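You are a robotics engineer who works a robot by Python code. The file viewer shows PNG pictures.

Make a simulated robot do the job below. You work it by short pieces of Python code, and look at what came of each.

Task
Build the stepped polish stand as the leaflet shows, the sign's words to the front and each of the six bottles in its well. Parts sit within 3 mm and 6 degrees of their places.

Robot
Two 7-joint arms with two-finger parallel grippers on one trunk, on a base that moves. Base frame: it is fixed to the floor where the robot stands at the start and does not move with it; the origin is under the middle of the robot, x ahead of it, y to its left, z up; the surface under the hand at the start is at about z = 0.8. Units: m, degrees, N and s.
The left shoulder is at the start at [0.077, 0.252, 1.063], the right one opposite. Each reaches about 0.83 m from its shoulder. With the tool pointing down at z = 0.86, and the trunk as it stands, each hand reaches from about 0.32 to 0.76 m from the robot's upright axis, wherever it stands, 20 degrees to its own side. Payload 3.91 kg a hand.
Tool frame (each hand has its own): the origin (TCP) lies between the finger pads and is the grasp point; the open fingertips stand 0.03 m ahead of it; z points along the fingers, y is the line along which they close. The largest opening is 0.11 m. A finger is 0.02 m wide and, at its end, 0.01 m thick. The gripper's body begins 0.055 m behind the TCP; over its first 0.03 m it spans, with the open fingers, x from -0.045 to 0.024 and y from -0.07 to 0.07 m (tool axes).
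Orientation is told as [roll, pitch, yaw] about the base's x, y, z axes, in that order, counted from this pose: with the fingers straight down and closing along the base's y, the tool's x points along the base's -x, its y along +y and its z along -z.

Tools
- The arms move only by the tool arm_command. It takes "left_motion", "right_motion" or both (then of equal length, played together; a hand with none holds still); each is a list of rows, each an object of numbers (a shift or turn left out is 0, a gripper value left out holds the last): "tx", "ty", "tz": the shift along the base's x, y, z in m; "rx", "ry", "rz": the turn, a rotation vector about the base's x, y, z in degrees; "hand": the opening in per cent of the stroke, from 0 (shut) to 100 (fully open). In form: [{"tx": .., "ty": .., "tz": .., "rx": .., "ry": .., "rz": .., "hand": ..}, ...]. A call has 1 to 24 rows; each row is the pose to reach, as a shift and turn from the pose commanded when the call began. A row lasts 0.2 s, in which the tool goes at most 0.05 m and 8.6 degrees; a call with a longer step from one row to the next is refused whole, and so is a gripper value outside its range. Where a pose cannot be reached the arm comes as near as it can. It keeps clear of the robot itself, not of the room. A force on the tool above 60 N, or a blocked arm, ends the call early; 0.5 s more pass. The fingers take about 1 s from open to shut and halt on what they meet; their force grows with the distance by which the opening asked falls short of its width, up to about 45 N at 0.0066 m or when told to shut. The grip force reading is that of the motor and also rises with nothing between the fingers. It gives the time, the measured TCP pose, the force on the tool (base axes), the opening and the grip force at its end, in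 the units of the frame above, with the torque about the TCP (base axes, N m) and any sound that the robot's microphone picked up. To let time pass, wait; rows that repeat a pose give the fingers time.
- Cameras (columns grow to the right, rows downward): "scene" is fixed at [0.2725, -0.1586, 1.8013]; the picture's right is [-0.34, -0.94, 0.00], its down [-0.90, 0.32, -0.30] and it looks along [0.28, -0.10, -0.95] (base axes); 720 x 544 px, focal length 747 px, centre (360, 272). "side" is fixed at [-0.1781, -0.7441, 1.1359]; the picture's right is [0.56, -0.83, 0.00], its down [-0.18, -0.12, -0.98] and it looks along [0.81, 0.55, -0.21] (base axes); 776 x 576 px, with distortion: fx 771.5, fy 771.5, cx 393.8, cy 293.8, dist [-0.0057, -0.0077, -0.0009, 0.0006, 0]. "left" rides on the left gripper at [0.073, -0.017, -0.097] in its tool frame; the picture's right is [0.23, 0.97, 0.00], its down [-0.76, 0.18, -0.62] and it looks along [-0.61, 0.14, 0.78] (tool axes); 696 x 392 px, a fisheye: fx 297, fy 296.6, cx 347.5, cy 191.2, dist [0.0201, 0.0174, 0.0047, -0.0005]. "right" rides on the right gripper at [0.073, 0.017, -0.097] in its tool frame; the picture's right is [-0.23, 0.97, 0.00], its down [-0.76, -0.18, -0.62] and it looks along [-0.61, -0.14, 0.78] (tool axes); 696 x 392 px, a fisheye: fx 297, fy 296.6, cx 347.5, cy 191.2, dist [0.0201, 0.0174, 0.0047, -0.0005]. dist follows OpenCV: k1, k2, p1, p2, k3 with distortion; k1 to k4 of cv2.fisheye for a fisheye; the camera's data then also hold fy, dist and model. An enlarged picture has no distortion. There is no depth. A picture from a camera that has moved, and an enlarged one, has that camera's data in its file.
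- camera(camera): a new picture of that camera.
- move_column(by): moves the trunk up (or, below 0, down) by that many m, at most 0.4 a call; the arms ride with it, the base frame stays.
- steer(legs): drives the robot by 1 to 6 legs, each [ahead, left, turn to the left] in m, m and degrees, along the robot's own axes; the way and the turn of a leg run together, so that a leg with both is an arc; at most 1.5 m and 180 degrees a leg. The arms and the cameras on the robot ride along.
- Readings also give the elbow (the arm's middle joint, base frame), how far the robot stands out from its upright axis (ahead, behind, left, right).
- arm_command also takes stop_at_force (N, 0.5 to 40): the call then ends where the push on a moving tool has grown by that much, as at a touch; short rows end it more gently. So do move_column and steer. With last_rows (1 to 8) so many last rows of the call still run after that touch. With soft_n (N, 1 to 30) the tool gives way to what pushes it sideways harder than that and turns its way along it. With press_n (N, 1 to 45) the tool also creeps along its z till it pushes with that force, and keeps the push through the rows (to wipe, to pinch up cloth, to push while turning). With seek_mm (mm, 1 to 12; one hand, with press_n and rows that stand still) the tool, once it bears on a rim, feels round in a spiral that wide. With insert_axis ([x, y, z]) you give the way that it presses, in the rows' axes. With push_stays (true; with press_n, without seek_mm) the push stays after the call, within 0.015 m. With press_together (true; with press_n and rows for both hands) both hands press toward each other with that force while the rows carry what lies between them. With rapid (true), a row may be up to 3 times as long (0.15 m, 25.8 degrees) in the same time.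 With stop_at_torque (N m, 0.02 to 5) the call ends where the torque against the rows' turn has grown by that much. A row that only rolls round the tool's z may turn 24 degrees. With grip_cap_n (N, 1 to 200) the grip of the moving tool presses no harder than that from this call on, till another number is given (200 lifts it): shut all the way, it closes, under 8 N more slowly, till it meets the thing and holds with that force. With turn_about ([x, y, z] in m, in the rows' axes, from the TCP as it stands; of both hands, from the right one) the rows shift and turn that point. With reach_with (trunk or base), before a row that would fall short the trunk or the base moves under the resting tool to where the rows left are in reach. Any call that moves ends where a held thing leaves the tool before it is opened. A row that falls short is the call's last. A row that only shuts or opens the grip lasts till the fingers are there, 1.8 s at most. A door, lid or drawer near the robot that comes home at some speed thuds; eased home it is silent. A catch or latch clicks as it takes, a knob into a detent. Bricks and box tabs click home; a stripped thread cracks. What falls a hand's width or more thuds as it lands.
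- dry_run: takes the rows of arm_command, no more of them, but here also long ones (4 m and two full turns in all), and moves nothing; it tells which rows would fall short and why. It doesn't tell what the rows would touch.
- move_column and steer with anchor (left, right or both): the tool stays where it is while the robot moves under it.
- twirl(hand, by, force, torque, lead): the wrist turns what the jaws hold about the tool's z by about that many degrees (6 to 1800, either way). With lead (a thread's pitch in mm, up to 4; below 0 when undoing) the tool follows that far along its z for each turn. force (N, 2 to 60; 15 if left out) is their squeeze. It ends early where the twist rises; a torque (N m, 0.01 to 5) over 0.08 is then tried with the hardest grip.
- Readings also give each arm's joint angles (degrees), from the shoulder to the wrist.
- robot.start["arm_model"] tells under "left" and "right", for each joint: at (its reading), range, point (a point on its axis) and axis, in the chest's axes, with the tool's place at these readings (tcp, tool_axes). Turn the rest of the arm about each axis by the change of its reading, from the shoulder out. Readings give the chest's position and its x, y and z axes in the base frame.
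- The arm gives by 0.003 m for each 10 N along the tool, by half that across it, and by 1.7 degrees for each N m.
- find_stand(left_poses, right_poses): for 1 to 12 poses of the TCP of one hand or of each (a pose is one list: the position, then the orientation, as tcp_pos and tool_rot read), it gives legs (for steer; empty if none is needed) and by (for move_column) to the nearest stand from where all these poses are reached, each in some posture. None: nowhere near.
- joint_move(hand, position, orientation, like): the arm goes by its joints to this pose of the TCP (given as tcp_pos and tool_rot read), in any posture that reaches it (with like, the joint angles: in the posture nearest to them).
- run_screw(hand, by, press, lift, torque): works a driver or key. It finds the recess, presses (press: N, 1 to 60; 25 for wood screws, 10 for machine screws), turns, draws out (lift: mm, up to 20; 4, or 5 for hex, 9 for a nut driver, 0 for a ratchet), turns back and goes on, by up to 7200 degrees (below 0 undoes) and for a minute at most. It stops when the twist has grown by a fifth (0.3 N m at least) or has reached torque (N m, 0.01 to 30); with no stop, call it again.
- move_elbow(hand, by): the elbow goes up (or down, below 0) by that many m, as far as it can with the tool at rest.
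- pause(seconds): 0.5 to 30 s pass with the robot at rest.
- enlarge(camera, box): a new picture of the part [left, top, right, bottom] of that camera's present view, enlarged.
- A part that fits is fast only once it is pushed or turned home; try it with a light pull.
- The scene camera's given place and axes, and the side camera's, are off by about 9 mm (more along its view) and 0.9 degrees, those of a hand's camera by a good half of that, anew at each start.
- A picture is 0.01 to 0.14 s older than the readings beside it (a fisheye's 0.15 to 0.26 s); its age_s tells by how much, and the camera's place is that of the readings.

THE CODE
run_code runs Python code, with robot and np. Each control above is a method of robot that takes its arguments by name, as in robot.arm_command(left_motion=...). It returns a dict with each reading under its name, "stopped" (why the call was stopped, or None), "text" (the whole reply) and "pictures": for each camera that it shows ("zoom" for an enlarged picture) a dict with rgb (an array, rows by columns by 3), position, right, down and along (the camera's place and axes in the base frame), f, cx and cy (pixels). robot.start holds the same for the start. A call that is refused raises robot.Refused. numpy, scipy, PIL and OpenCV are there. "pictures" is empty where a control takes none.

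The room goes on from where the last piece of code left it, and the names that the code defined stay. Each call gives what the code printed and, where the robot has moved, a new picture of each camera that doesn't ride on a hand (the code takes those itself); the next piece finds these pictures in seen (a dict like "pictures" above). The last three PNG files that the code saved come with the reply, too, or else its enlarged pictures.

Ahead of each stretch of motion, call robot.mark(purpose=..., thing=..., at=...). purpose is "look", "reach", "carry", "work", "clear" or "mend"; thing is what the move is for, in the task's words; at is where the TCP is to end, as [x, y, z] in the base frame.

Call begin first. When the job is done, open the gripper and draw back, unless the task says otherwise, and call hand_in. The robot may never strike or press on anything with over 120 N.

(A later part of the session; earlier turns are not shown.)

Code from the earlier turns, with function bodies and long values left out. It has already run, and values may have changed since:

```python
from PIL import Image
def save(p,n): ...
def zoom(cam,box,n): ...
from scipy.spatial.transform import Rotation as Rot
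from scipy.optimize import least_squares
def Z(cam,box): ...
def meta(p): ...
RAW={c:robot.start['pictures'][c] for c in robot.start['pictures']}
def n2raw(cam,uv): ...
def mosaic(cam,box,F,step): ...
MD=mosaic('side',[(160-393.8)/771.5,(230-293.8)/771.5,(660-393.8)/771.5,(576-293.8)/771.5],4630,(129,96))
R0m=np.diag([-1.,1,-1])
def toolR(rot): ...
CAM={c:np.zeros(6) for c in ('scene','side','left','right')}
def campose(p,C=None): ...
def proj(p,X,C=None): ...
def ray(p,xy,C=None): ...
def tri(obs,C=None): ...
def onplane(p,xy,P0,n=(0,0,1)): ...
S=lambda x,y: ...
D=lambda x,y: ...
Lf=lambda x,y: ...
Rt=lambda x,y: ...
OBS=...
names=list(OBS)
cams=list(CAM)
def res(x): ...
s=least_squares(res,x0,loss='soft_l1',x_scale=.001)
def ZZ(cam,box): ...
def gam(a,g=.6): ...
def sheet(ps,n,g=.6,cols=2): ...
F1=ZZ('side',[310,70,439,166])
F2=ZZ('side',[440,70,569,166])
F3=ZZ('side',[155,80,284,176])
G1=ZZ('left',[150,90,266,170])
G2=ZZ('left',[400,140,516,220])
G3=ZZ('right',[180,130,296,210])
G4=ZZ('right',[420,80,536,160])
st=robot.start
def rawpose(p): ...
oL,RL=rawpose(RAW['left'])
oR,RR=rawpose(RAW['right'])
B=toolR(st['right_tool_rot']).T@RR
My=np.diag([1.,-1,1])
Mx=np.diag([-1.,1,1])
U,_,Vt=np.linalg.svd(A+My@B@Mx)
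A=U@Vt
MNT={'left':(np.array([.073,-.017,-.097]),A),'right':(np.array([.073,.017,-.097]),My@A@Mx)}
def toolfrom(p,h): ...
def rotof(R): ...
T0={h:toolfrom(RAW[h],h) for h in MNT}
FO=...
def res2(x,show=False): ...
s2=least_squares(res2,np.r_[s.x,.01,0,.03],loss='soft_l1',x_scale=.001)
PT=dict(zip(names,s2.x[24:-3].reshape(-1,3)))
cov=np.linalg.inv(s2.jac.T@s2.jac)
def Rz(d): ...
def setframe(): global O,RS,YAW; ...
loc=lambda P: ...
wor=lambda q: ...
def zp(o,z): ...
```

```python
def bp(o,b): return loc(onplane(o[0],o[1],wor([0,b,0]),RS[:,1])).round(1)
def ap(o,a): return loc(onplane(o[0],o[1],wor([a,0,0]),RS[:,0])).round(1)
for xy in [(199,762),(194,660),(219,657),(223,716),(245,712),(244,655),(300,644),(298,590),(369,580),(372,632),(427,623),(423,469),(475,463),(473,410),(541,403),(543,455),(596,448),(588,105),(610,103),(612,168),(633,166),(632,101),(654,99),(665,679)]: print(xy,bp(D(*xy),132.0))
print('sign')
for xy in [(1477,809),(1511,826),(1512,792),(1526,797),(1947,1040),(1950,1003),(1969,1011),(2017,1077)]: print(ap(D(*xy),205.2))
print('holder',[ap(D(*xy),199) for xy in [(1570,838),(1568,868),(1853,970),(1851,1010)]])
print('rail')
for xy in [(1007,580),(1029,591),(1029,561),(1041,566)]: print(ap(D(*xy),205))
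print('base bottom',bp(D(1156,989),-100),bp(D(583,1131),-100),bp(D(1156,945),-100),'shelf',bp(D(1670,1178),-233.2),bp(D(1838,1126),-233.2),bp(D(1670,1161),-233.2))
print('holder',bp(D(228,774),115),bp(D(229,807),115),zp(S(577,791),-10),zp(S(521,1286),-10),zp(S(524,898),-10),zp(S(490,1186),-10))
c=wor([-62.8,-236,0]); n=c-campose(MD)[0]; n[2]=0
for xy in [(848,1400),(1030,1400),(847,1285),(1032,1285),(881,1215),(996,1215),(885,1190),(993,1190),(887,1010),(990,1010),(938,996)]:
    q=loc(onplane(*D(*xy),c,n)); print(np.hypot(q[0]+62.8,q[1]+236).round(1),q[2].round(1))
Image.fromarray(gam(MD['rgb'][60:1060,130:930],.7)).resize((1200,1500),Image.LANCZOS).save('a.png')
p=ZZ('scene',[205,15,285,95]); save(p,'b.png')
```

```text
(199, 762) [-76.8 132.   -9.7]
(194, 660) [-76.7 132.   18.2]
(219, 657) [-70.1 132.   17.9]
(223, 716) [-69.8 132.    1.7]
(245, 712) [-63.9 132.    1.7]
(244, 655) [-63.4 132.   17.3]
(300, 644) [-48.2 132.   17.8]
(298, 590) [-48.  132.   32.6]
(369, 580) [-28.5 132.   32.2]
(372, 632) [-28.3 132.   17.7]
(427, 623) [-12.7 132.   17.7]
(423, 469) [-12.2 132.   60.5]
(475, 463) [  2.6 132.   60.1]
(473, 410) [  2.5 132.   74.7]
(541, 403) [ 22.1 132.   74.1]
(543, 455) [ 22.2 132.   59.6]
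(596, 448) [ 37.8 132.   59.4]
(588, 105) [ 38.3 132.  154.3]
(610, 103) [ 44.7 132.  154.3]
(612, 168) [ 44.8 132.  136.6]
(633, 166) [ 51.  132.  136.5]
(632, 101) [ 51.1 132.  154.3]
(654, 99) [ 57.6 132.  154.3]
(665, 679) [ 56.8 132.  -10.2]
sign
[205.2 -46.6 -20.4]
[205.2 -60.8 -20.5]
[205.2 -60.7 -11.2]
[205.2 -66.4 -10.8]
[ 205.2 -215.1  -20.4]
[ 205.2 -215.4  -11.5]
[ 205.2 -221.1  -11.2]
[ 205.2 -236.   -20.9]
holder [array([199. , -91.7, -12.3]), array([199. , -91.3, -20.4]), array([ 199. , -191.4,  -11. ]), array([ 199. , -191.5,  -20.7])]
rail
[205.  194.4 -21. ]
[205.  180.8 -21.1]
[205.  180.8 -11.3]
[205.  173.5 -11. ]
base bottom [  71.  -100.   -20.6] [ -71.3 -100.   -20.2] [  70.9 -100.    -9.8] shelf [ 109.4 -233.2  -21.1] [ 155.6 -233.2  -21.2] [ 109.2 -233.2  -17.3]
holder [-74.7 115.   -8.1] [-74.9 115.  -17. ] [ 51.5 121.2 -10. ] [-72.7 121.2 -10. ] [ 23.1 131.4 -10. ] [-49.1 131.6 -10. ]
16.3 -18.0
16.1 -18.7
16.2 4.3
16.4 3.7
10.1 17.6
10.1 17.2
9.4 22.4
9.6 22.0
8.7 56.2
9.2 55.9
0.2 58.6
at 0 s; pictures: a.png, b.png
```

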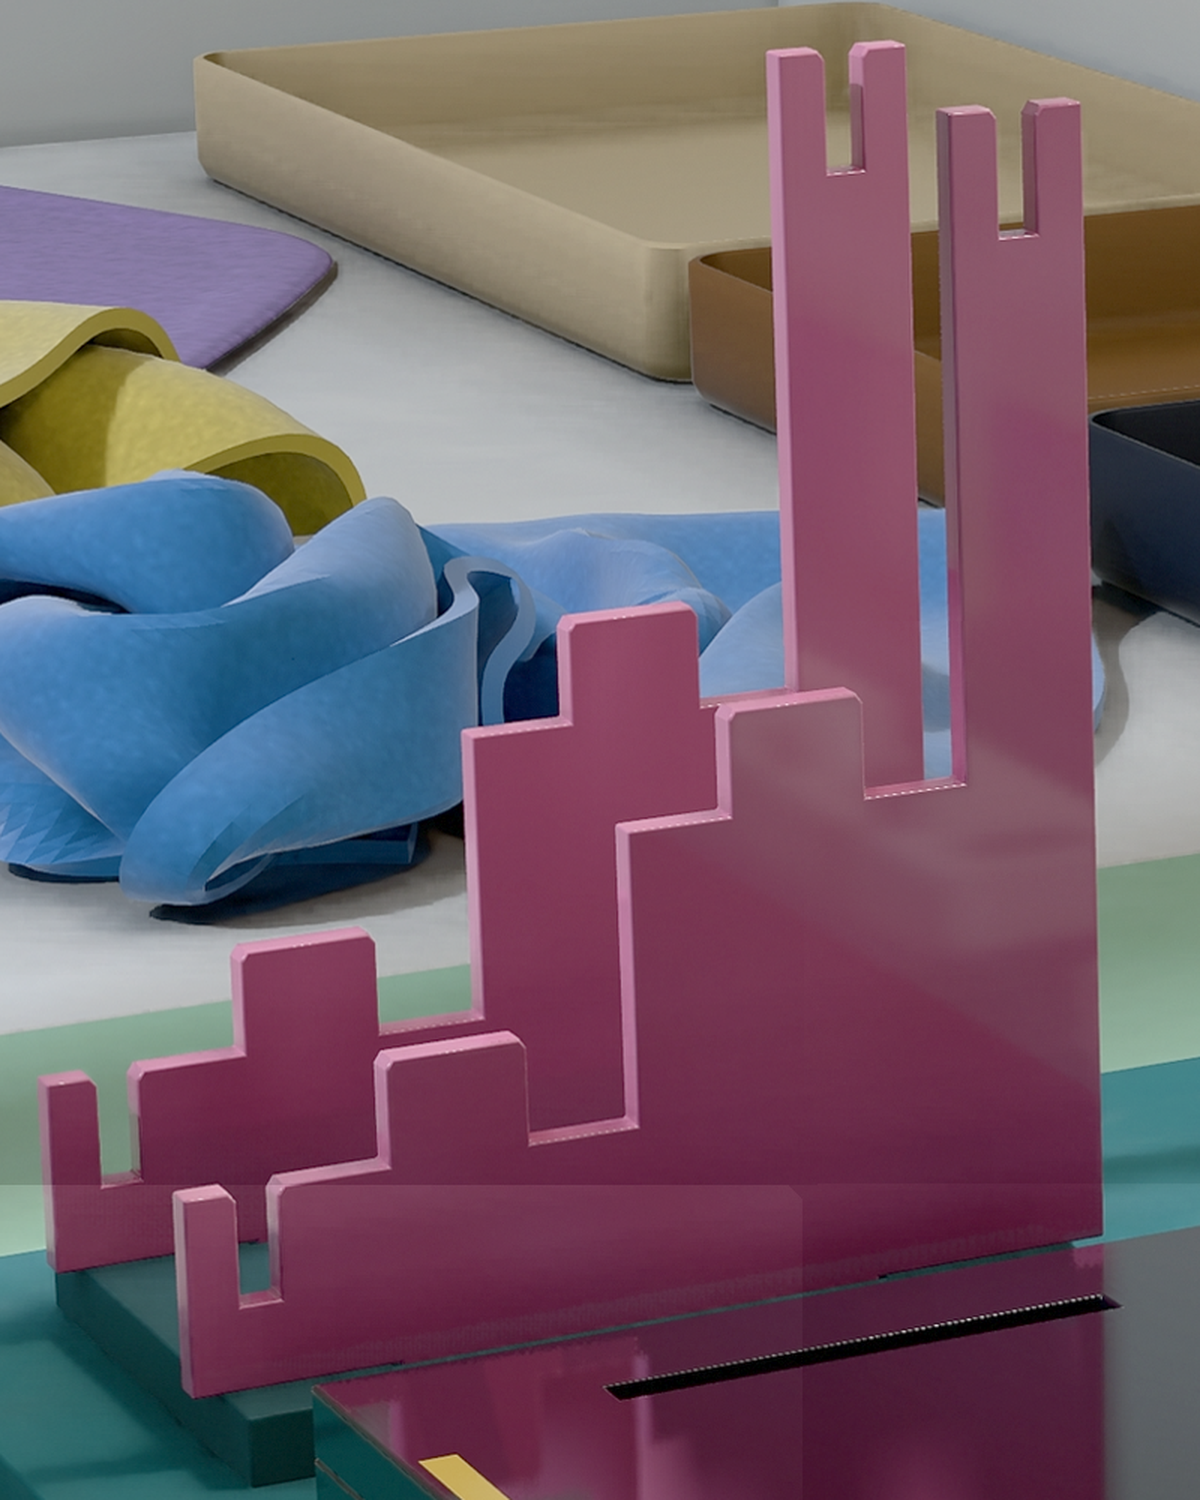

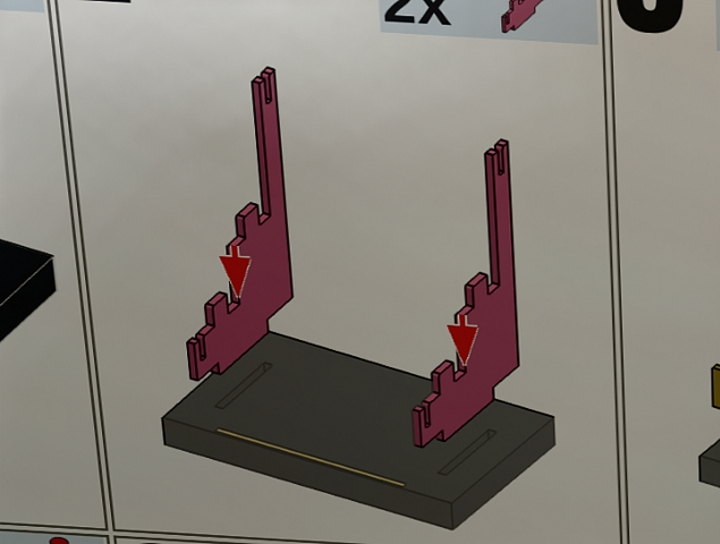

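```python
from scipy.interpolate import CubicSpline
from scipy.spatial.transform import Slerp
HAND={'left':100.,'right':100.}
def pose(h):
    return toolfrom(robot.camera(camera=h)['pictures'][h],h)
def plan(h,wps,R1=None,hand=None,n=None,v=.03,rad=.03,rspan=(0,1),hspan=(0,1),cur=None,rv=None):
    """smooth rows through waypoints (world), corners rounded"""
    p0,R0=cur or pose(h); P=[p0]+[np.array(w,float) for w in wps]
    pts=[P[0]]
    for i in range(1,len(P)-1):
        a,b,c=P[i-1],P[i],P[i+1]; la,lc=np.linalg.norm(a-b),np.linalg.norm(c-b)
        r=rad[i-1] if np.ndim(rad) else rad
        s_=b+(a-b)/la*min(r,la*(.5 if i>1 else .99)); e=b+(c-b)/lc*min(r,lc*(.5 if i<len(P)-2 else .99))
        pts+=[(1-t)**2*s_+2*t*(1-t)*b+t*t*e for t in np.linspace(0,1,12)]
    pts=np.array(pts+[P[-1]]); L=np.r_[0,np.cumsum(np.linalg.norm(np.diff(pts,axis=0),axis=1)+1e-9)]
    if rv is None: rv=np.zeros(3) if R1 is None else Rot.from_matrix(R1@R0.T).as_rotvec(degrees=True)
    def prof(n):
        t=(np.arange(n)+.5)/n; k=min(.5,max(2.2/n,.2)); w=np.minimum(1,np.minimum(t,1-t)/k); return np.cumsum(w)/w.sum()
    def mk(n):
        rows=[]
        for u in prof(n):
            q=np.array([np.interp(u*L[-1],L,pts[:,k]) for k in range(3)])-p0
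            r=rv*np.clip((u-rspan[0])/(rspan[1]-rspan[0]),0,1)
            row=dict(zip(('tx','ty','tz','rx','ry','rz'),[float(x) for x in np.r_[q,r]]))
            if hand is not None: row['hand']=float(HAND[h]+(hand-HAND[h])*np.clip((u-hspan[0])/(hspan[1]-hspan[0]),0,1))
            rows.append(row)
        return rows
    def steps(rows):
        A=np.array([[0]*6]+[[r[k] for k in('tx','ty','tz','rx','ry','rz')] for r in rows]); d=np.diff(A,axis=0)
        return np.linalg.norm(d[:,:3],axis=1).max(),np.linalg.norm(d[:,3:],axis=1).max()
    if n is None:
        for n in range(2,25):
            a,b=steps(mk(n))
            if a<=v and b<=7.5: break
    rows=mk(n); a,b=steps(rows); assert a<.05 and b<8.6,(a,b)
    return rows
def report(h,r):
    p,R=pose(h); print(h,'t',r['t'],'stop',r['stopped'],'loc',loc(p).round(2),'rot',rotof(R).round(2),'read',loc(r[h+'_tcp_pos']).round(1),'F',r[h+'_force'],'T',r[h+'_torque'],'w',r[h+'_gripper_width'],'g',r[h+'_finger_force'],'q',r[h+'_joint angles'])
    for l in r['text'].split('\n'):
        if any(k in l.lower() for k in('sound','heard','short','click','thud','mean')): print('  >>',l)
def act(h,rows,**kw):
    global last
    last=robot.arm_command(**{h+'_motion':rows},**kw)
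    for r in rows:
        if 'hand' in r: HAND[h]=r['hand']
    report(h,last); return last
def dry(h,rows): print(robot.dry_run(**{h+'_motion':rows})['text'])
Rdown=lambda dy=0: toolR([0,0,YAW+dy])
def dryposes(h,lst):
    p0,R0=pose(h); y0=rotof(R0)[2]
    dry(h,[dict(zip(('tx','ty','tz','rx','ry','rz'),[float(x) for x in np.r_[wor(q)-p0,0,0,YAW+dy-y0]])) for q,dy in lst])
dryposes('left',[([-38,134.5,80],0),([-38,134.5,30],0),([-38,134.5,70],0),([-28,-77,70],0),([-28,-77,40],0),([-28,-77,90],0),([-38,194,90],0),([-38,194,30],0),([-28,77,70],0),([-28,77,40],0)])
for dy in (90,-90):
    dryposes('left',[([-28,77,230],0),([207,99,200],dy),([207,99,25],dy),([207,99,230],dy),([-57,0,230],dy),([-57,0,45],dy)])
    dryposes('right',[([207,-141,150],dy),([207,-141,35],dy),([207,-141,240],dy),([58,0,240],dy),([58,0,190],dy),([58,0,240],dy),([132,-141,200],2*dy),([132,-141,15],2*dy),([22,-141,150],2*dy),([22,0,150],2*dy),([22,0,105],2*dy)])
```

```text
left hand would fall short: row 4, 5, 6, 7 (row 4: the arm would meet the robot's body; short by 0.116 m and 0.0 degrees; another posture of the arm reaches the last pose; with reach_with the robot looks for a place from which the rows are in reach)
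left hand would fall short: row 1, 2, 3, 4, 5, 6 (row 1: the arm would meet the robot's body; short by 0.011 m and 2.0 degrees; no clear posture reaches the last pose from here; it does with the base -0.071 m ahead and -0.071 to the left; it does with the tool turned by [-6.0, -14.0, 0.0] degrees about the base axes; with reach_with the robot looks for a place from which the rows are in reach)
every row is in reach
left hand would fall short: row 1, 2, 3, 4, 5, 6 (row 1: the arm would meet the robot's body; short by 0.011 m and 2.0 degrees; no clear posture reaches the last pose from here; it does with the base -0.071 m ahead and -0.071 to the left; it does with the tool turned by [-6.0, -14.0, 0.0] degrees about the base axes; with reach_with the robot looks for a place from which the rows are in reach)
right hand would fall short: row 7, 8, 9, 10, 11 (row 7: joint 2, 7 at its end (1 is at the shoulder); short by 0.111 m and 61.0 degrees; another posture of the arm reaches the last pose; with reach_with the robot looks for a place from which the rows are in reach)
at 0 s; pictures: scene, side
```

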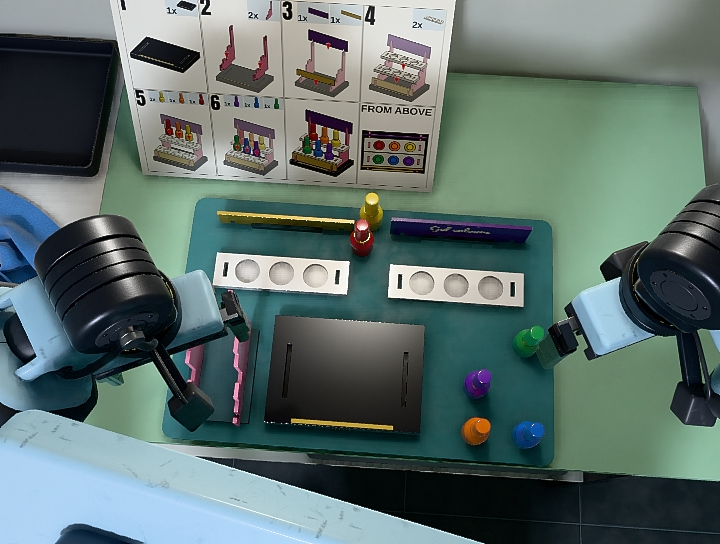

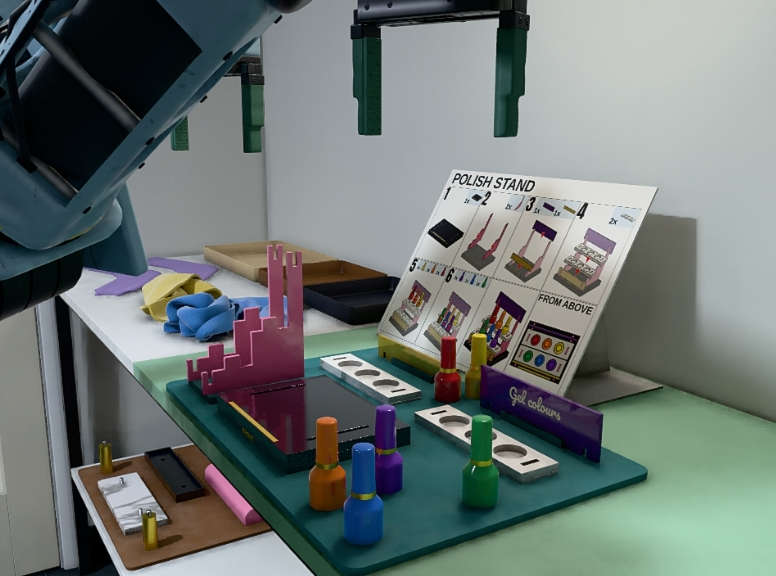

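```python
def rowsfor(h,lst):
    p0,R0=pose(h); y0=rotof(R0)[2]
    return [dict(zip(('tx','ty','tz','rx','ry','rz'),[float(x) for x in np.r_[wor(q)-p0,0,0,YAW+dy-y0]])) for q,dy in lst]
def dry2(l,r):
    n=max(len(l),len(r)); l=l+[l[-1]]*(n-len(l)); r=r+[r[-1]]*(n-len(r))
    print(robot.dry_run(left_motion=rowsfor('left',l),right_motion=rowsfor('right',r))['text'])
print(loc(T0['left'][0]),loc(T0['right'][0]))
seq=[([-38,134.5,80],0),([-38,134.5,30],0),([-38,134.5,70],0),([-28,-77,70],0),([-28,-77,40],0),([-28,-77,90],0),([-38,194,90],0),([-38,194,30],0),([-28,77,70],0),([-28,77,40],0)]
print('left both, right away'); dry2(seq,[([150,-400,300],24)])
away=[([-150,450,250],24)]
print('right both, left away'); dry2(away,[([0,-241,330],24),([-38,134,200],0)]+seq)
for dy in (90,-90):
  print('right rail+sign',dy); dry2(away,[([0,-241,330],24),([-28,77,40],0),([-28,77,220],0),([207,99,200],dy),([207,99,25],dy),([207,99,230],dy),([-57,0,230],dy),([-57,0,45],dy),([-57,0,230],dy),([207,-141,200],dy),([207,-141,35],dy),([207,-141,240],dy),([58,0,240],dy),([58,0,190],dy),([58,0,240],dy),([132,-141,200],2*dy),([132,-141,15],2*dy),([22,-141,150],2*dy),([22,0,150],2*dy),([22,0,105],2*dy)])
p=ZZ('side',[200,0,560,160]); save(p,'a.png')
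p=ZZ('scene',[520,170,720,430]); save(p,'b.png')
p=ZZ('scene',[20,200,260,440]); save(p,'c.png')
```

```text
[-42.2259 149.0137 309.4716] [  -1.7669 -241.07    331.6446]
left both, right away
left hand would fall short: row 4, 5, 6, 7 (row 4: the arm would meet the robot's body; short by 0.116 m and 0.0 degrees; another posture of the arm reaches the last pose; with reach_with the robot looks for a place from which the rows are in reach)
right both, left away
right hand would fall short: row 2, 3, 4, 5, 9, 10, 11 (row 2: joint 2 at its end (1 is at the shoulder); short by 0.053 m and 3.0 degrees; another posture of the arm reaches the last pose; with reach_with the robot looks for a place from which the rows are in reach)
right rail+sign 90
right hand would fall short: row 4, 5, 6, 7 (row 4: joint 2 at its end (1 is at the shoulder); short by 0.15 m and 57.0 degrees; another posture of the arm reaches the last pose; with reach_with the robot looks for a place from which the rows are in reach)
right rail+sign -90
right hand would fall short: row 4, 5, 6, 7, 8, 9, 16, 17, 18, 19, 20 (row 4: joint 2 at its end (1 is at the shoulder); short by 0.154 m and 58.0 degrees; another posture of the arm reaches the last pose; with reach_with the robot looks for a place from which the rows are in reach)
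at 0 s; pictures: scene, side, a.png, b.png, c.png
```

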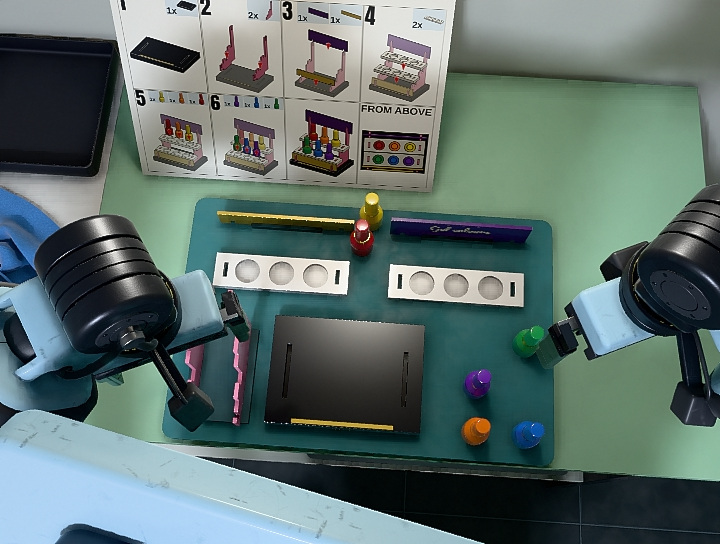

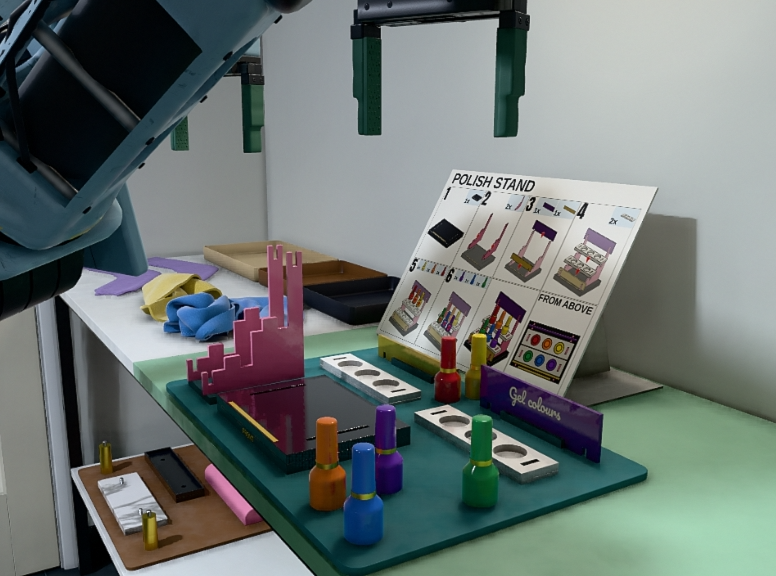

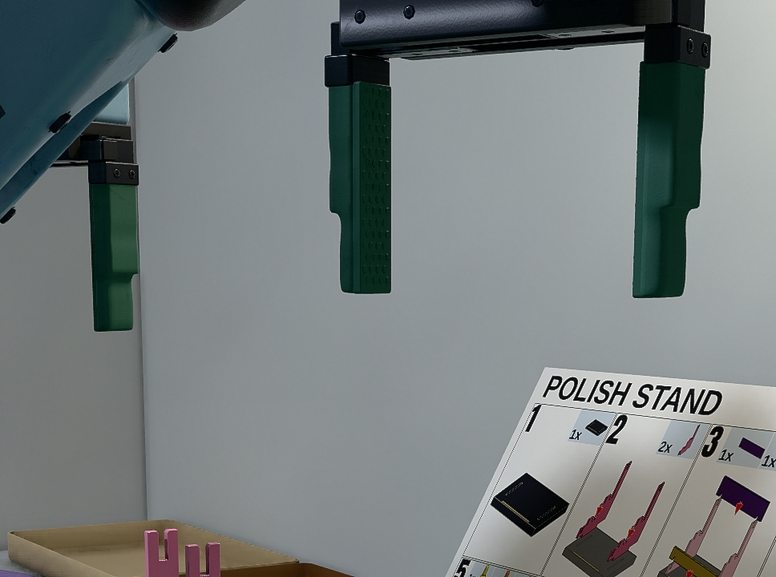

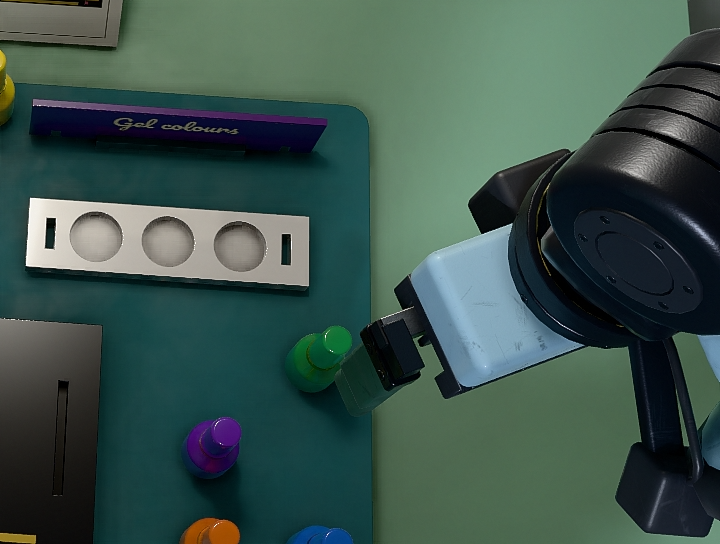

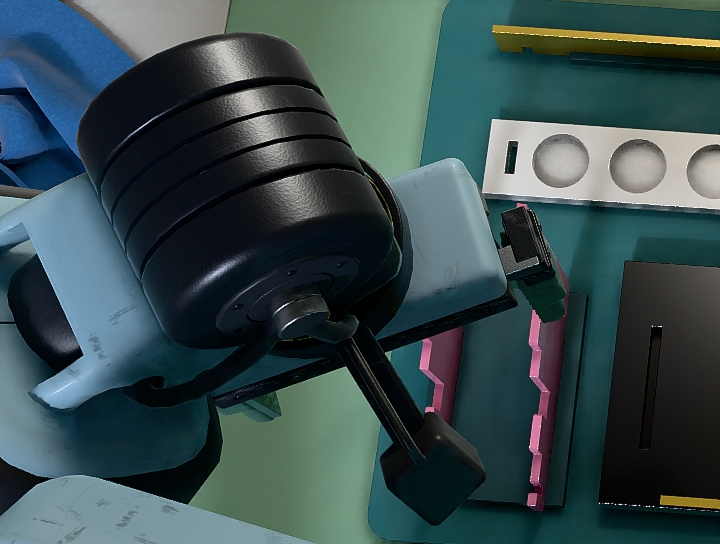

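```python
AM=st['arm_model']; CH=(np.array(st['chest position']),np.array(st['chest axes']).T)
def fk(h,q,ch=None,full=False):
    ch=ch or CH; m=AM[h]; R=np.eye(3); t=np.zeros(3); pts=[]
    for i in range(7):
        a=np.array(m['axis'][i]); a/=np.linalg.norm(a); p=np.array(m['point'][i]); pts.append(ch[0]+ch[1]@(R@p+t))
        Ri=Rot.from_rotvec(a*np.radians(q[i]-m['at'][i])).as_matrix(); t=t+R@(p-Ri@p); R=R@Ri
    P=ch[0]+ch[1]@(R@np.array(m['tcp'])+t); Rr=ch[1]@R@np.array(m['tool_axes']).T
    return (P,Rr,pts) if full else (P,Rr)
for h in AM: P,R,pts=fk(h,AM[h]['at'],full=True); print(P,rotof(R),pts[3],pts[5])
def ik(h,P,R,q0,ez=None):
    rg=np.array(AM[h]['range'])
    def f(q):
        p,r,pts=fk(h,q,full=True); e=np.r_[(p-P)*1000,Rot.from_matrix(r@R.T).as_rotvec(degrees=True)*3,(q-q0)*.003]
        return e if ez is None else np.r_[e,(pts[3][2]-ez)*30]
    s=least_squares(f,np.clip(q0,rg[:,0]+1,rg[:,1]-1),bounds=(rg[:,0],rg[:,1])); return s.x,np.linalg.norm(s.fun[:6]),fk(h,s.x,full=True)[2][3]
jobs=[('side',[-38,134,30],0),('slotR',[-28,-77,40],0),('rail',[207,99,25],90),('railup',[207,99,230],90),('railset',[-57,0,45],90),('sign',[207,-141,35],90),('signup',[58,0,240],90),('signset',[58,0,190],90),('sh2',[132,-141,15],180),('shup',[22,0,105],180),('sh1',[132,99,15],180),('shlow',[-28,0,62],180),('red',[184,-8,60],0),('blue',[-63,-236,60],0),('well',[22,0,160],0)]
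for q0 in ([90,30,0,80,130,-90,0],[90,30,-30,80,-40,90,-100]):
    q=np.array(q0,float)
    for n,l,dy in jobs:
        q,e,el=ik('right',wor(l),Rdown(dy),q,ez=1.08+max(0,l[2]-50)/2000); print(n,q.round(0),round(e,1),el.round(2))
    print()
```

```text
[ 0.4606 -0.0592  1.1361] [0.0015 0.0031 0.0053] [0.3823 0.2081 1.1932] [ 0.4607 -0.0592  1.3261]
[ 0.3374 -0.4316  1.1595] [-0.0183 -0.0589  0.0118] [ 0.0654 -0.5326  1.2436] [ 0.3371 -0.4315  1.3495]
side [126.  27. -97. 109.  91. -84. 107.] 0.0 [ 0.39 -0.37  1.08]
slotR [ 130.   66. -100.  134.   90.  -86.   92.] 0.0 [ 0.24 -0.54  1.08]
rail [ 126.   22. -104.   57.  100.  -82.  -33.] 0.0 [ 0.4  -0.35  1.08]
railup [ 142.   16.  -96.   42.  103. -103.  -39.] 0.0 [ 0.39 -0.31  1.17]
railset [127.  50. -95. 132.  91. -87.  16.] 0.0 [ 0.31 -0.49  1.08]
sign [ 129.   58. -102.   82.   94.  -84.  -43.] 0.0 [ 0.28 -0.52  1.08]
signup [ 149.   46.  -92.  100.  112. -104.   -9.] 0.0 [ 0.31 -0.47  1.18]
signset [143.  48. -92. 105. 107. -99.  -8.] 0.0 [ 0.31 -0.48  1.15]
sh2 [ 131.   67. -107.  102.   92.  -81. -121.] 0.0 [ 0.24 -0.55  1.08]
shup [134.  51. -93. 117.  99. -92. -90.] 0.0 [ 0.31 -0.49  1.11]
sh1 [ 127.   29. -102.   81.   95.  -81. -106.] 0.0 [ 0.38 -0.39  1.08]
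shlow [128.  51. -94. 127.  94. -88. -80.] 0.0 [ 0.31 -0.49  1.09]
red [ 128.   43.  -97.   81.  -85.   88. -119.] 0.0 [ 0.34 -0.46  1.09]
blue [ 107.  103.  -73.  144.  -86.   88. -115.] 0.0 [ 0.03 -0.58  1.08]
well [140.  50. -91. 114. -74.  96. -91.] 0.0 [ 0.3  -0.49  1.13]

side [126.  27. -97. 109. -89.  84. -73.] 0.0 [ 0.39 -0.37  1.08]
slotR [ 130.   66. -100.  134.  -90.   86.  -88.] 0.0 [ 0.24 -0.54  1.08]
rail [ 140.   26. -126.   85.  -90.   60. -172.] 77.6 [ 0.38 -0.37  1.14]
railup [ 139.   30.  -88.   78.  -90.   96. -172.] 99.4 [ 0.37 -0.39  1.15]
railset [ 127.   50.  -95.  132.  -89.   87. -164.] 0.0 [ 0.31 -0.49  1.08]
sign [ 158.   52. -147.  107. -103.   57. -172.] 97.3 [ 0.27 -0.5   1.17]
signup [ 131.   44.  -67.  105.  -77.  115. -172.] 33.2 [ 0.33 -0.46  1.11]
signset [ 122.   44.  -64.  109.  -83.  115. -172.] 30.7 [ 0.33 -0.46  1.07]
sh2 [ 147.   41. -147.  135. -144.   75. -172.] 236.6 [ 0.32 -0.46  1.15]
shup [ 170.   16. -147.  144. -132.   52. -172.] 162.7 [ 0.31 -0.33  1.29]
sh1 [ 146.   29. -147.   98. -164.   -6. -172.] 152.5 [ 0.36 -0.4   1.16]
shlow [ 170.    5. -147.  144. -126.   44. -172.] 130.9 [ 0.32 -0.27  1.29]
red [ 128.   43.  -96.   81.  -86.   88. -119.] 0.0 [ 0.34 -0.46  1.09]
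blue [ 107.  103.  -73.  144.  -86.   88. -115.] 0.0 [ 0.03 -0.58  1.08]
well [140.  50. -91. 114. -74.  96. -91.] 0.0 [ 0.3  -0.49  1.13]
at 0 s; pictures: none, as the robot has not moved
```

```python
q0=np.array(AM['right']['at'])
for tgt,ez in (([-42,125,235],1.22),([-42,125,235],1.18)):
    q1,e,el=ik('right',wor(tgt),Rdown(0),np.array([130,27,-90,100,100,-100,100.]),ez=ez); print(q1.round(0),e,el)
    for u in np.linspace(0,1,9):
        P,R,pts=fk('right',q0+(q1-q0)*u,full=True); print(loc(P).round(0),rotof(R).round(0),pts[3].round(2))
rows=plan('left',[[0.42,0.21,1.10]],v=.04); print(len(rows)); dry('left',rows)
for ez in (1.1,1.15,1.2):
    q=q1
    for n,l,dy in jobs[:8]:
        q,e,el=ik('right',wor(l),Rdown(dy),q,ez=ez+max(0,l[2]-50)/2000); print(n,q.round(0),round(e,1),el.round(2))
```

```text
[153.  26. -94. 102. 119. -93.  99.] 6.972543108856087e-05 [ 0.3476 -0.3709  1.2199]
[  -3. -241.  332.] [-0. -0.  0.] [ 0.07 -0.53  1.24]
[  11. -267.  293.] [ 13.  -1. -12.] [ 0.06 -0.57  1.18]
[  29. -252.  251.] [ 24.   4. -19.] [ 0.08 -0.58  1.11]
[  45. -202.  222.] [ 32.  10. -20.] [ 0.13 -0.58  1.06]
[  51. -128.  212.] [ 34.  15. -17.] [ 0.19 -0.57  1.04]
[ 40. -45. 218.] [ 31.  18. -15.] [ 0.26 -0.53  1.05]
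[ 13.  30. 228.] [ 23.  17. -15.] [ 0.31 -0.49  1.09]
[-19.  88. 235.] [ 11.  11. -18.] [ 0.34 -0.43  1.15]
[-42. 125. 235.] [ -0.  -0. -24.] [ 0.35 -0.37  1.22]
[ 143.   26.  -83.  102.  112. -102.  103.] 3.185920555134647e-05 [ 0.3675 -0.37    1.18  ]
[  -3. -241.  332.] [-0. -0.  0.] [ 0.07 -0.53  1.24]
[  11. -268.  294.] [ 12.  -0. -12.] [ 0.06 -0.57  1.18]
[  28. -258.  252.] [ 22.   4. -19.] [ 0.08 -0.58  1.11]
[  45. -214.  220.] [ 28.  10. -21.] [ 0.12 -0.58  1.06]
[  54. -145.  206.] [ 30.  15. -20.] [ 0.19 -0.57  1.03]
[ 47. -65. 208.] [ 27.  18. -19.] [ 0.25 -0.53  1.04]
[ 24.  13. 220.] [ 20.  17. -18.] [ 0.31 -0.49  1.07]
[ -9.  78. 230.] [ 10.  11. -20.] [ 0.35 -0.43  1.12]
[-42. 125. 235.] [  0.  -0. -24.] [ 0.37 -0.37  1.18]
10
every row is in reach
side [ 130.   26. -102.  109.   94.  -80.  106.] 0.0 [ 0.39 -0.37  1.1 ]
slotR [ 139.   65. -110.  134.   92.  -82.   92.] 0.0 [ 0.24 -0.54  1.1 ]
rail [ 131.   21. -114.   57.  109.  -78.  -34.] 0.0 [ 0.4  -0.34  1.1 ]
railup [ 147.   15. -111.   42.  116.  -98.  -41.] 0.0 [ 0.38 -0.31  1.19]
railset [ 133.   50. -102.  132.   92.  -83.   16.] 0.0 [ 0.31 -0.49  1.1 ]
sign [ 136.   57. -112.   82.   99.  -80.  -43.] 0.0 [ 0.28 -0.52  1.1 ]
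signup [ 154.   45. -100.  100.  115.  -99.  -11.] 0.0 [ 0.3  -0.47  1.2 ]
signset [ 149.   47. -100.  105.  110.  -95.   -9.] 0.0 [ 0.3  -0.48  1.17]
side [ 140.   23. -114.  109.  101.  -69.  105.] 0.0 [ 0.38 -0.36  1.15]
slotR [ 156.   61. -130.  134.   95.  -72.   91.] 0.0 [ 0.24 -0.53  1.15]
rail [ 141.   13. -142.   57.  136.  -66.  -41.] 0.0 [ 0.4  -0.31  1.15]
railup [ 156.    7. -147.   42.  150.  -89.  -50.] 0.0 [ 0.37 -0.28  1.23]
railset [ 146.   47. -117.  132.   96.  -73.   15.] 0.0 [ 0.31 -0.48  1.15]
sign [ 150.   51. -137.   82.  112.  -70.  -46.] 0.0 [ 0.29 -0.5   1.15]
signup [ 168.   42. -119.  100.  123.  -89.  -17.] 0.0 [ 0.27 -0.45  1.25]
signset [ 163.   44. -118.  105.  118.  -85.  -14.] 0.0 [ 0.28 -0.46  1.22]
side [ 150.   18. -126.  109.  110.  -58.  102.] 0.0 [ 0.37 -0.33  1.2 ]
slotR [ 169.   53. -146.  134.   99.  -62.   90.] 0.0 [ 0.24 -0.51  1.2 ]
rail [ 143.   11. -147.   57.  141.  -64.  -44.] 0.1 [ 0.4  -0.3   1.16]
railup [ 156.    7. -147.   42.  149.  -89.  -50.] 0.1 [ 0.37 -0.28  1.23]
railset [ 157.   41. -130.  132.  101.  -62.   13.] 0.0 [ 0.31 -0.45  1.2 ]
sign [ 155.   47. -147.   82.  119.  -65.  -49.] 0.0 [ 0.29 -0.48  1.17]
signup [ 170.   41. -121.  100.  124.  -88.  -17.] 0.0 [ 0.27 -0.45  1.25]
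signset [ 170.   40. -129.  105.  123.  -79.  -17.] 0.0 [ 0.27 -0.45  1.25]
at 0 s; pictures: scene, side
```

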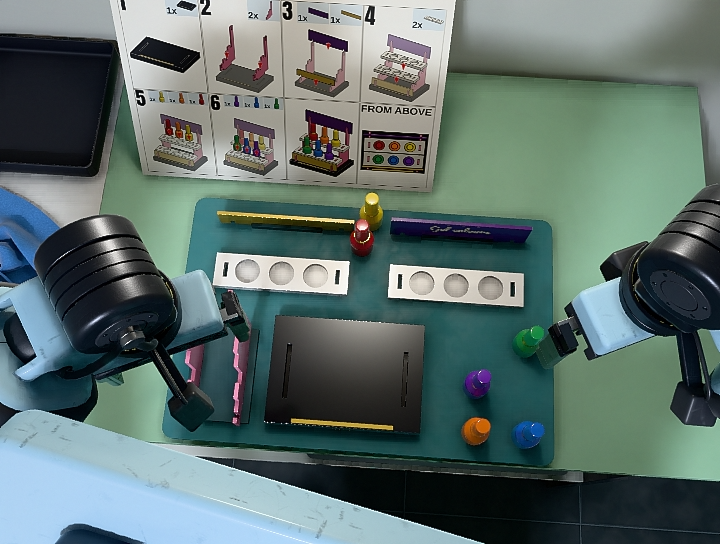

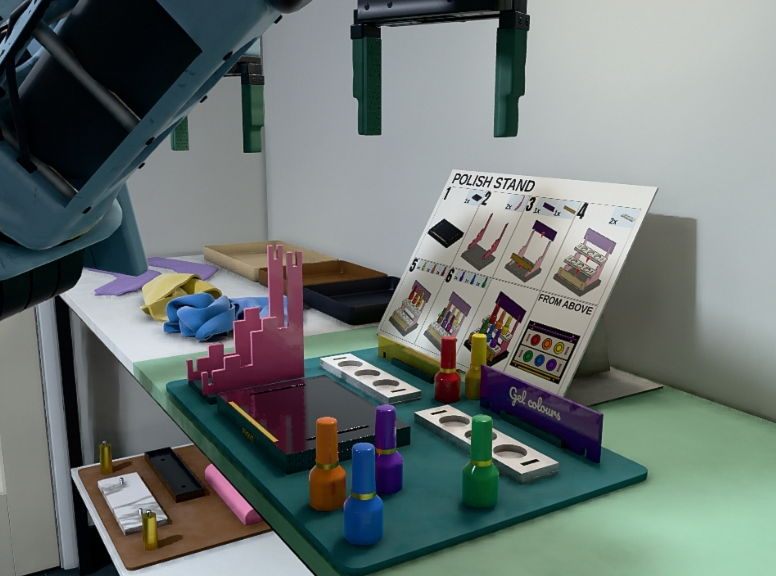

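```python
def mark(p,t,at): robot.mark(purpose=p,thing=t,at=[float(x) for x in at])
mark('clear','room over the side panels',[0.42,0.21,1.10])
act('left',rows); print(pose('left')[0])
tg=wor([-42,125,235]); mark('reach','first side panel',wor([-38,134.5,30]))
r=robot.joint_move(hand='right',position=[float(x) for x in tg],orientation=[0,0,float(YAW)],like=[148,26,-88,102,115,-97,101])
report('right',r); print(r['text'])
```

```text
left t 2.5 stop None loc [-188.19  377.08  274.32] rot [-0.02  0.11  0.03] read [-187.5  377.4  272.3] F [-0.3, 0.0, 0.1] T [0.01, 0.03, -0.02] w 0.1102 g 0.1 q [147.2, 46.0, -79.6, 110.8, -62.3, 109.1, -108.8]
[0.4191 0.2081 1.102 ]
right t 7.8 stop None loc [-40.83 124.86 234.49] rot [ -0.15  -0.15 -24.17] read [-41.9 126.9 235.6] F [-0.1, 0.6, -0.3] T [-0.02, 0.01, -0.05] w 0.11 g 0.1 q [146.0, 25.8, -86.1, 101.4, 114.0, -99.5, 102.4]
t: 7.8
left_tcp_pos: [0.42, 0.208, 1.0999]
left_tool_rot: [0.0, 0.0, 0.1]
left_force: [-0.7, 0.3, 0.2]
left_torque: [-0.01, 0.0, 0.02]
left_gripper_width: 0.1102
left_finger_force: 0.1
left_joint angles: [148.4, 46.1, -81.0, 110.7, -61.8, 108.5, -109.2]
left_elbow: [0.3006, 0.4699, 1.1784]
right_tcp_pos: [0.451, -0.0799, 1.0632]
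right_tool_rot: [-0.2, -0.1, -24.2]
right_force: [-0.1, 0.6, -0.3]
right_torque: [-0.02, 0.01, -0.05]
right_gripper_width: 0.11
right_finger_force: 0.1
right_joint angles: [146.0, 25.8, -86.1, 101.4, 114.0, -99.5, 102.4]
right_elbow: [0.3629, -0.3673, 1.1889]
trunk travel left (down, up): [-0.326, 0.188]
robot x, y, heading: [0.0001, 0.0006, -0.0]
stands out: [0.498, 0.311, 0.54, 0.431]
chest position: [0.0608, 0.0004, 1.0738]
chest axes: [[0.8463, -0.0001, -0.5327], [0.0, 1.0, -0.0001], [0.5327, 0.0001, 0.8463]]
at 8 s; pictures: scene, side
```

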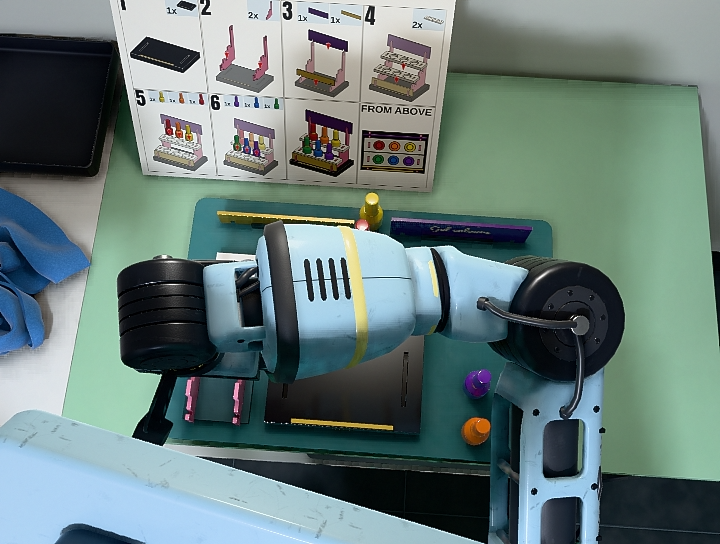

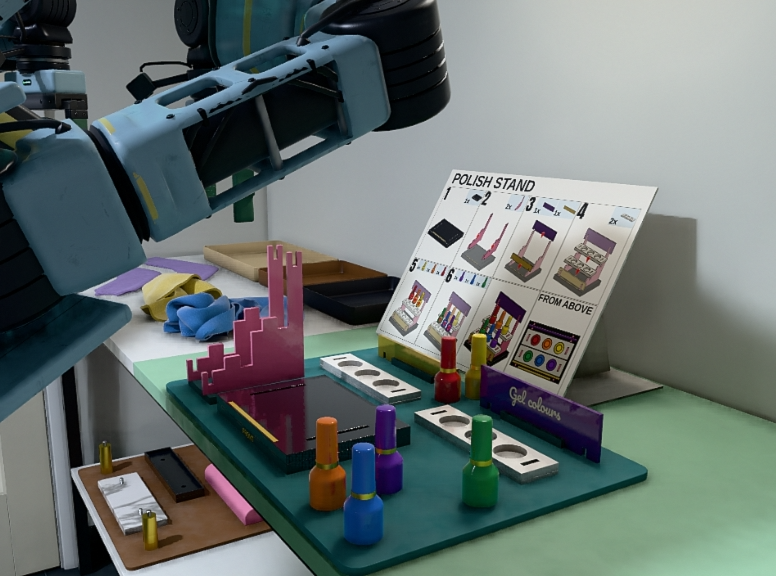

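```python
def fkr(r,h='right'): return fk(h,r[h+'_joint angles'],(np.array(r['chest position']),np.array(r['chest axes']).T))
P,R=fkr(r); print(loc(P),rotof(R))
for i in range(3):
    c=robot.camera(camera='right'); print(c['pictures']['right']['position'], [k for k in c])
save(c['pictures']['right'],'a.png')
r1=r
H1=[ZZ('right',b) for b in ([130,0,330,200],[290,0,490,200])]
sheet(H1,'b.png',g=.8)
```

```text
[-41.5119 125.8744 235.2191] [ -0.2068  -0.1595 -24.0988]
[ 0.3914 -0.0365  1.1589] ['stopped', 'text', 'taken', 'pictures']
[ 0.3914 -0.0365  1.1589] ['stopped', 'text', 'taken', 'pictures']
[ 0.3914 -0.0365  1.1589] ['stopped', 'text', 'taken', 'pictures']
tile 700 700
at 8 s; pictures: a.png, b.png
```

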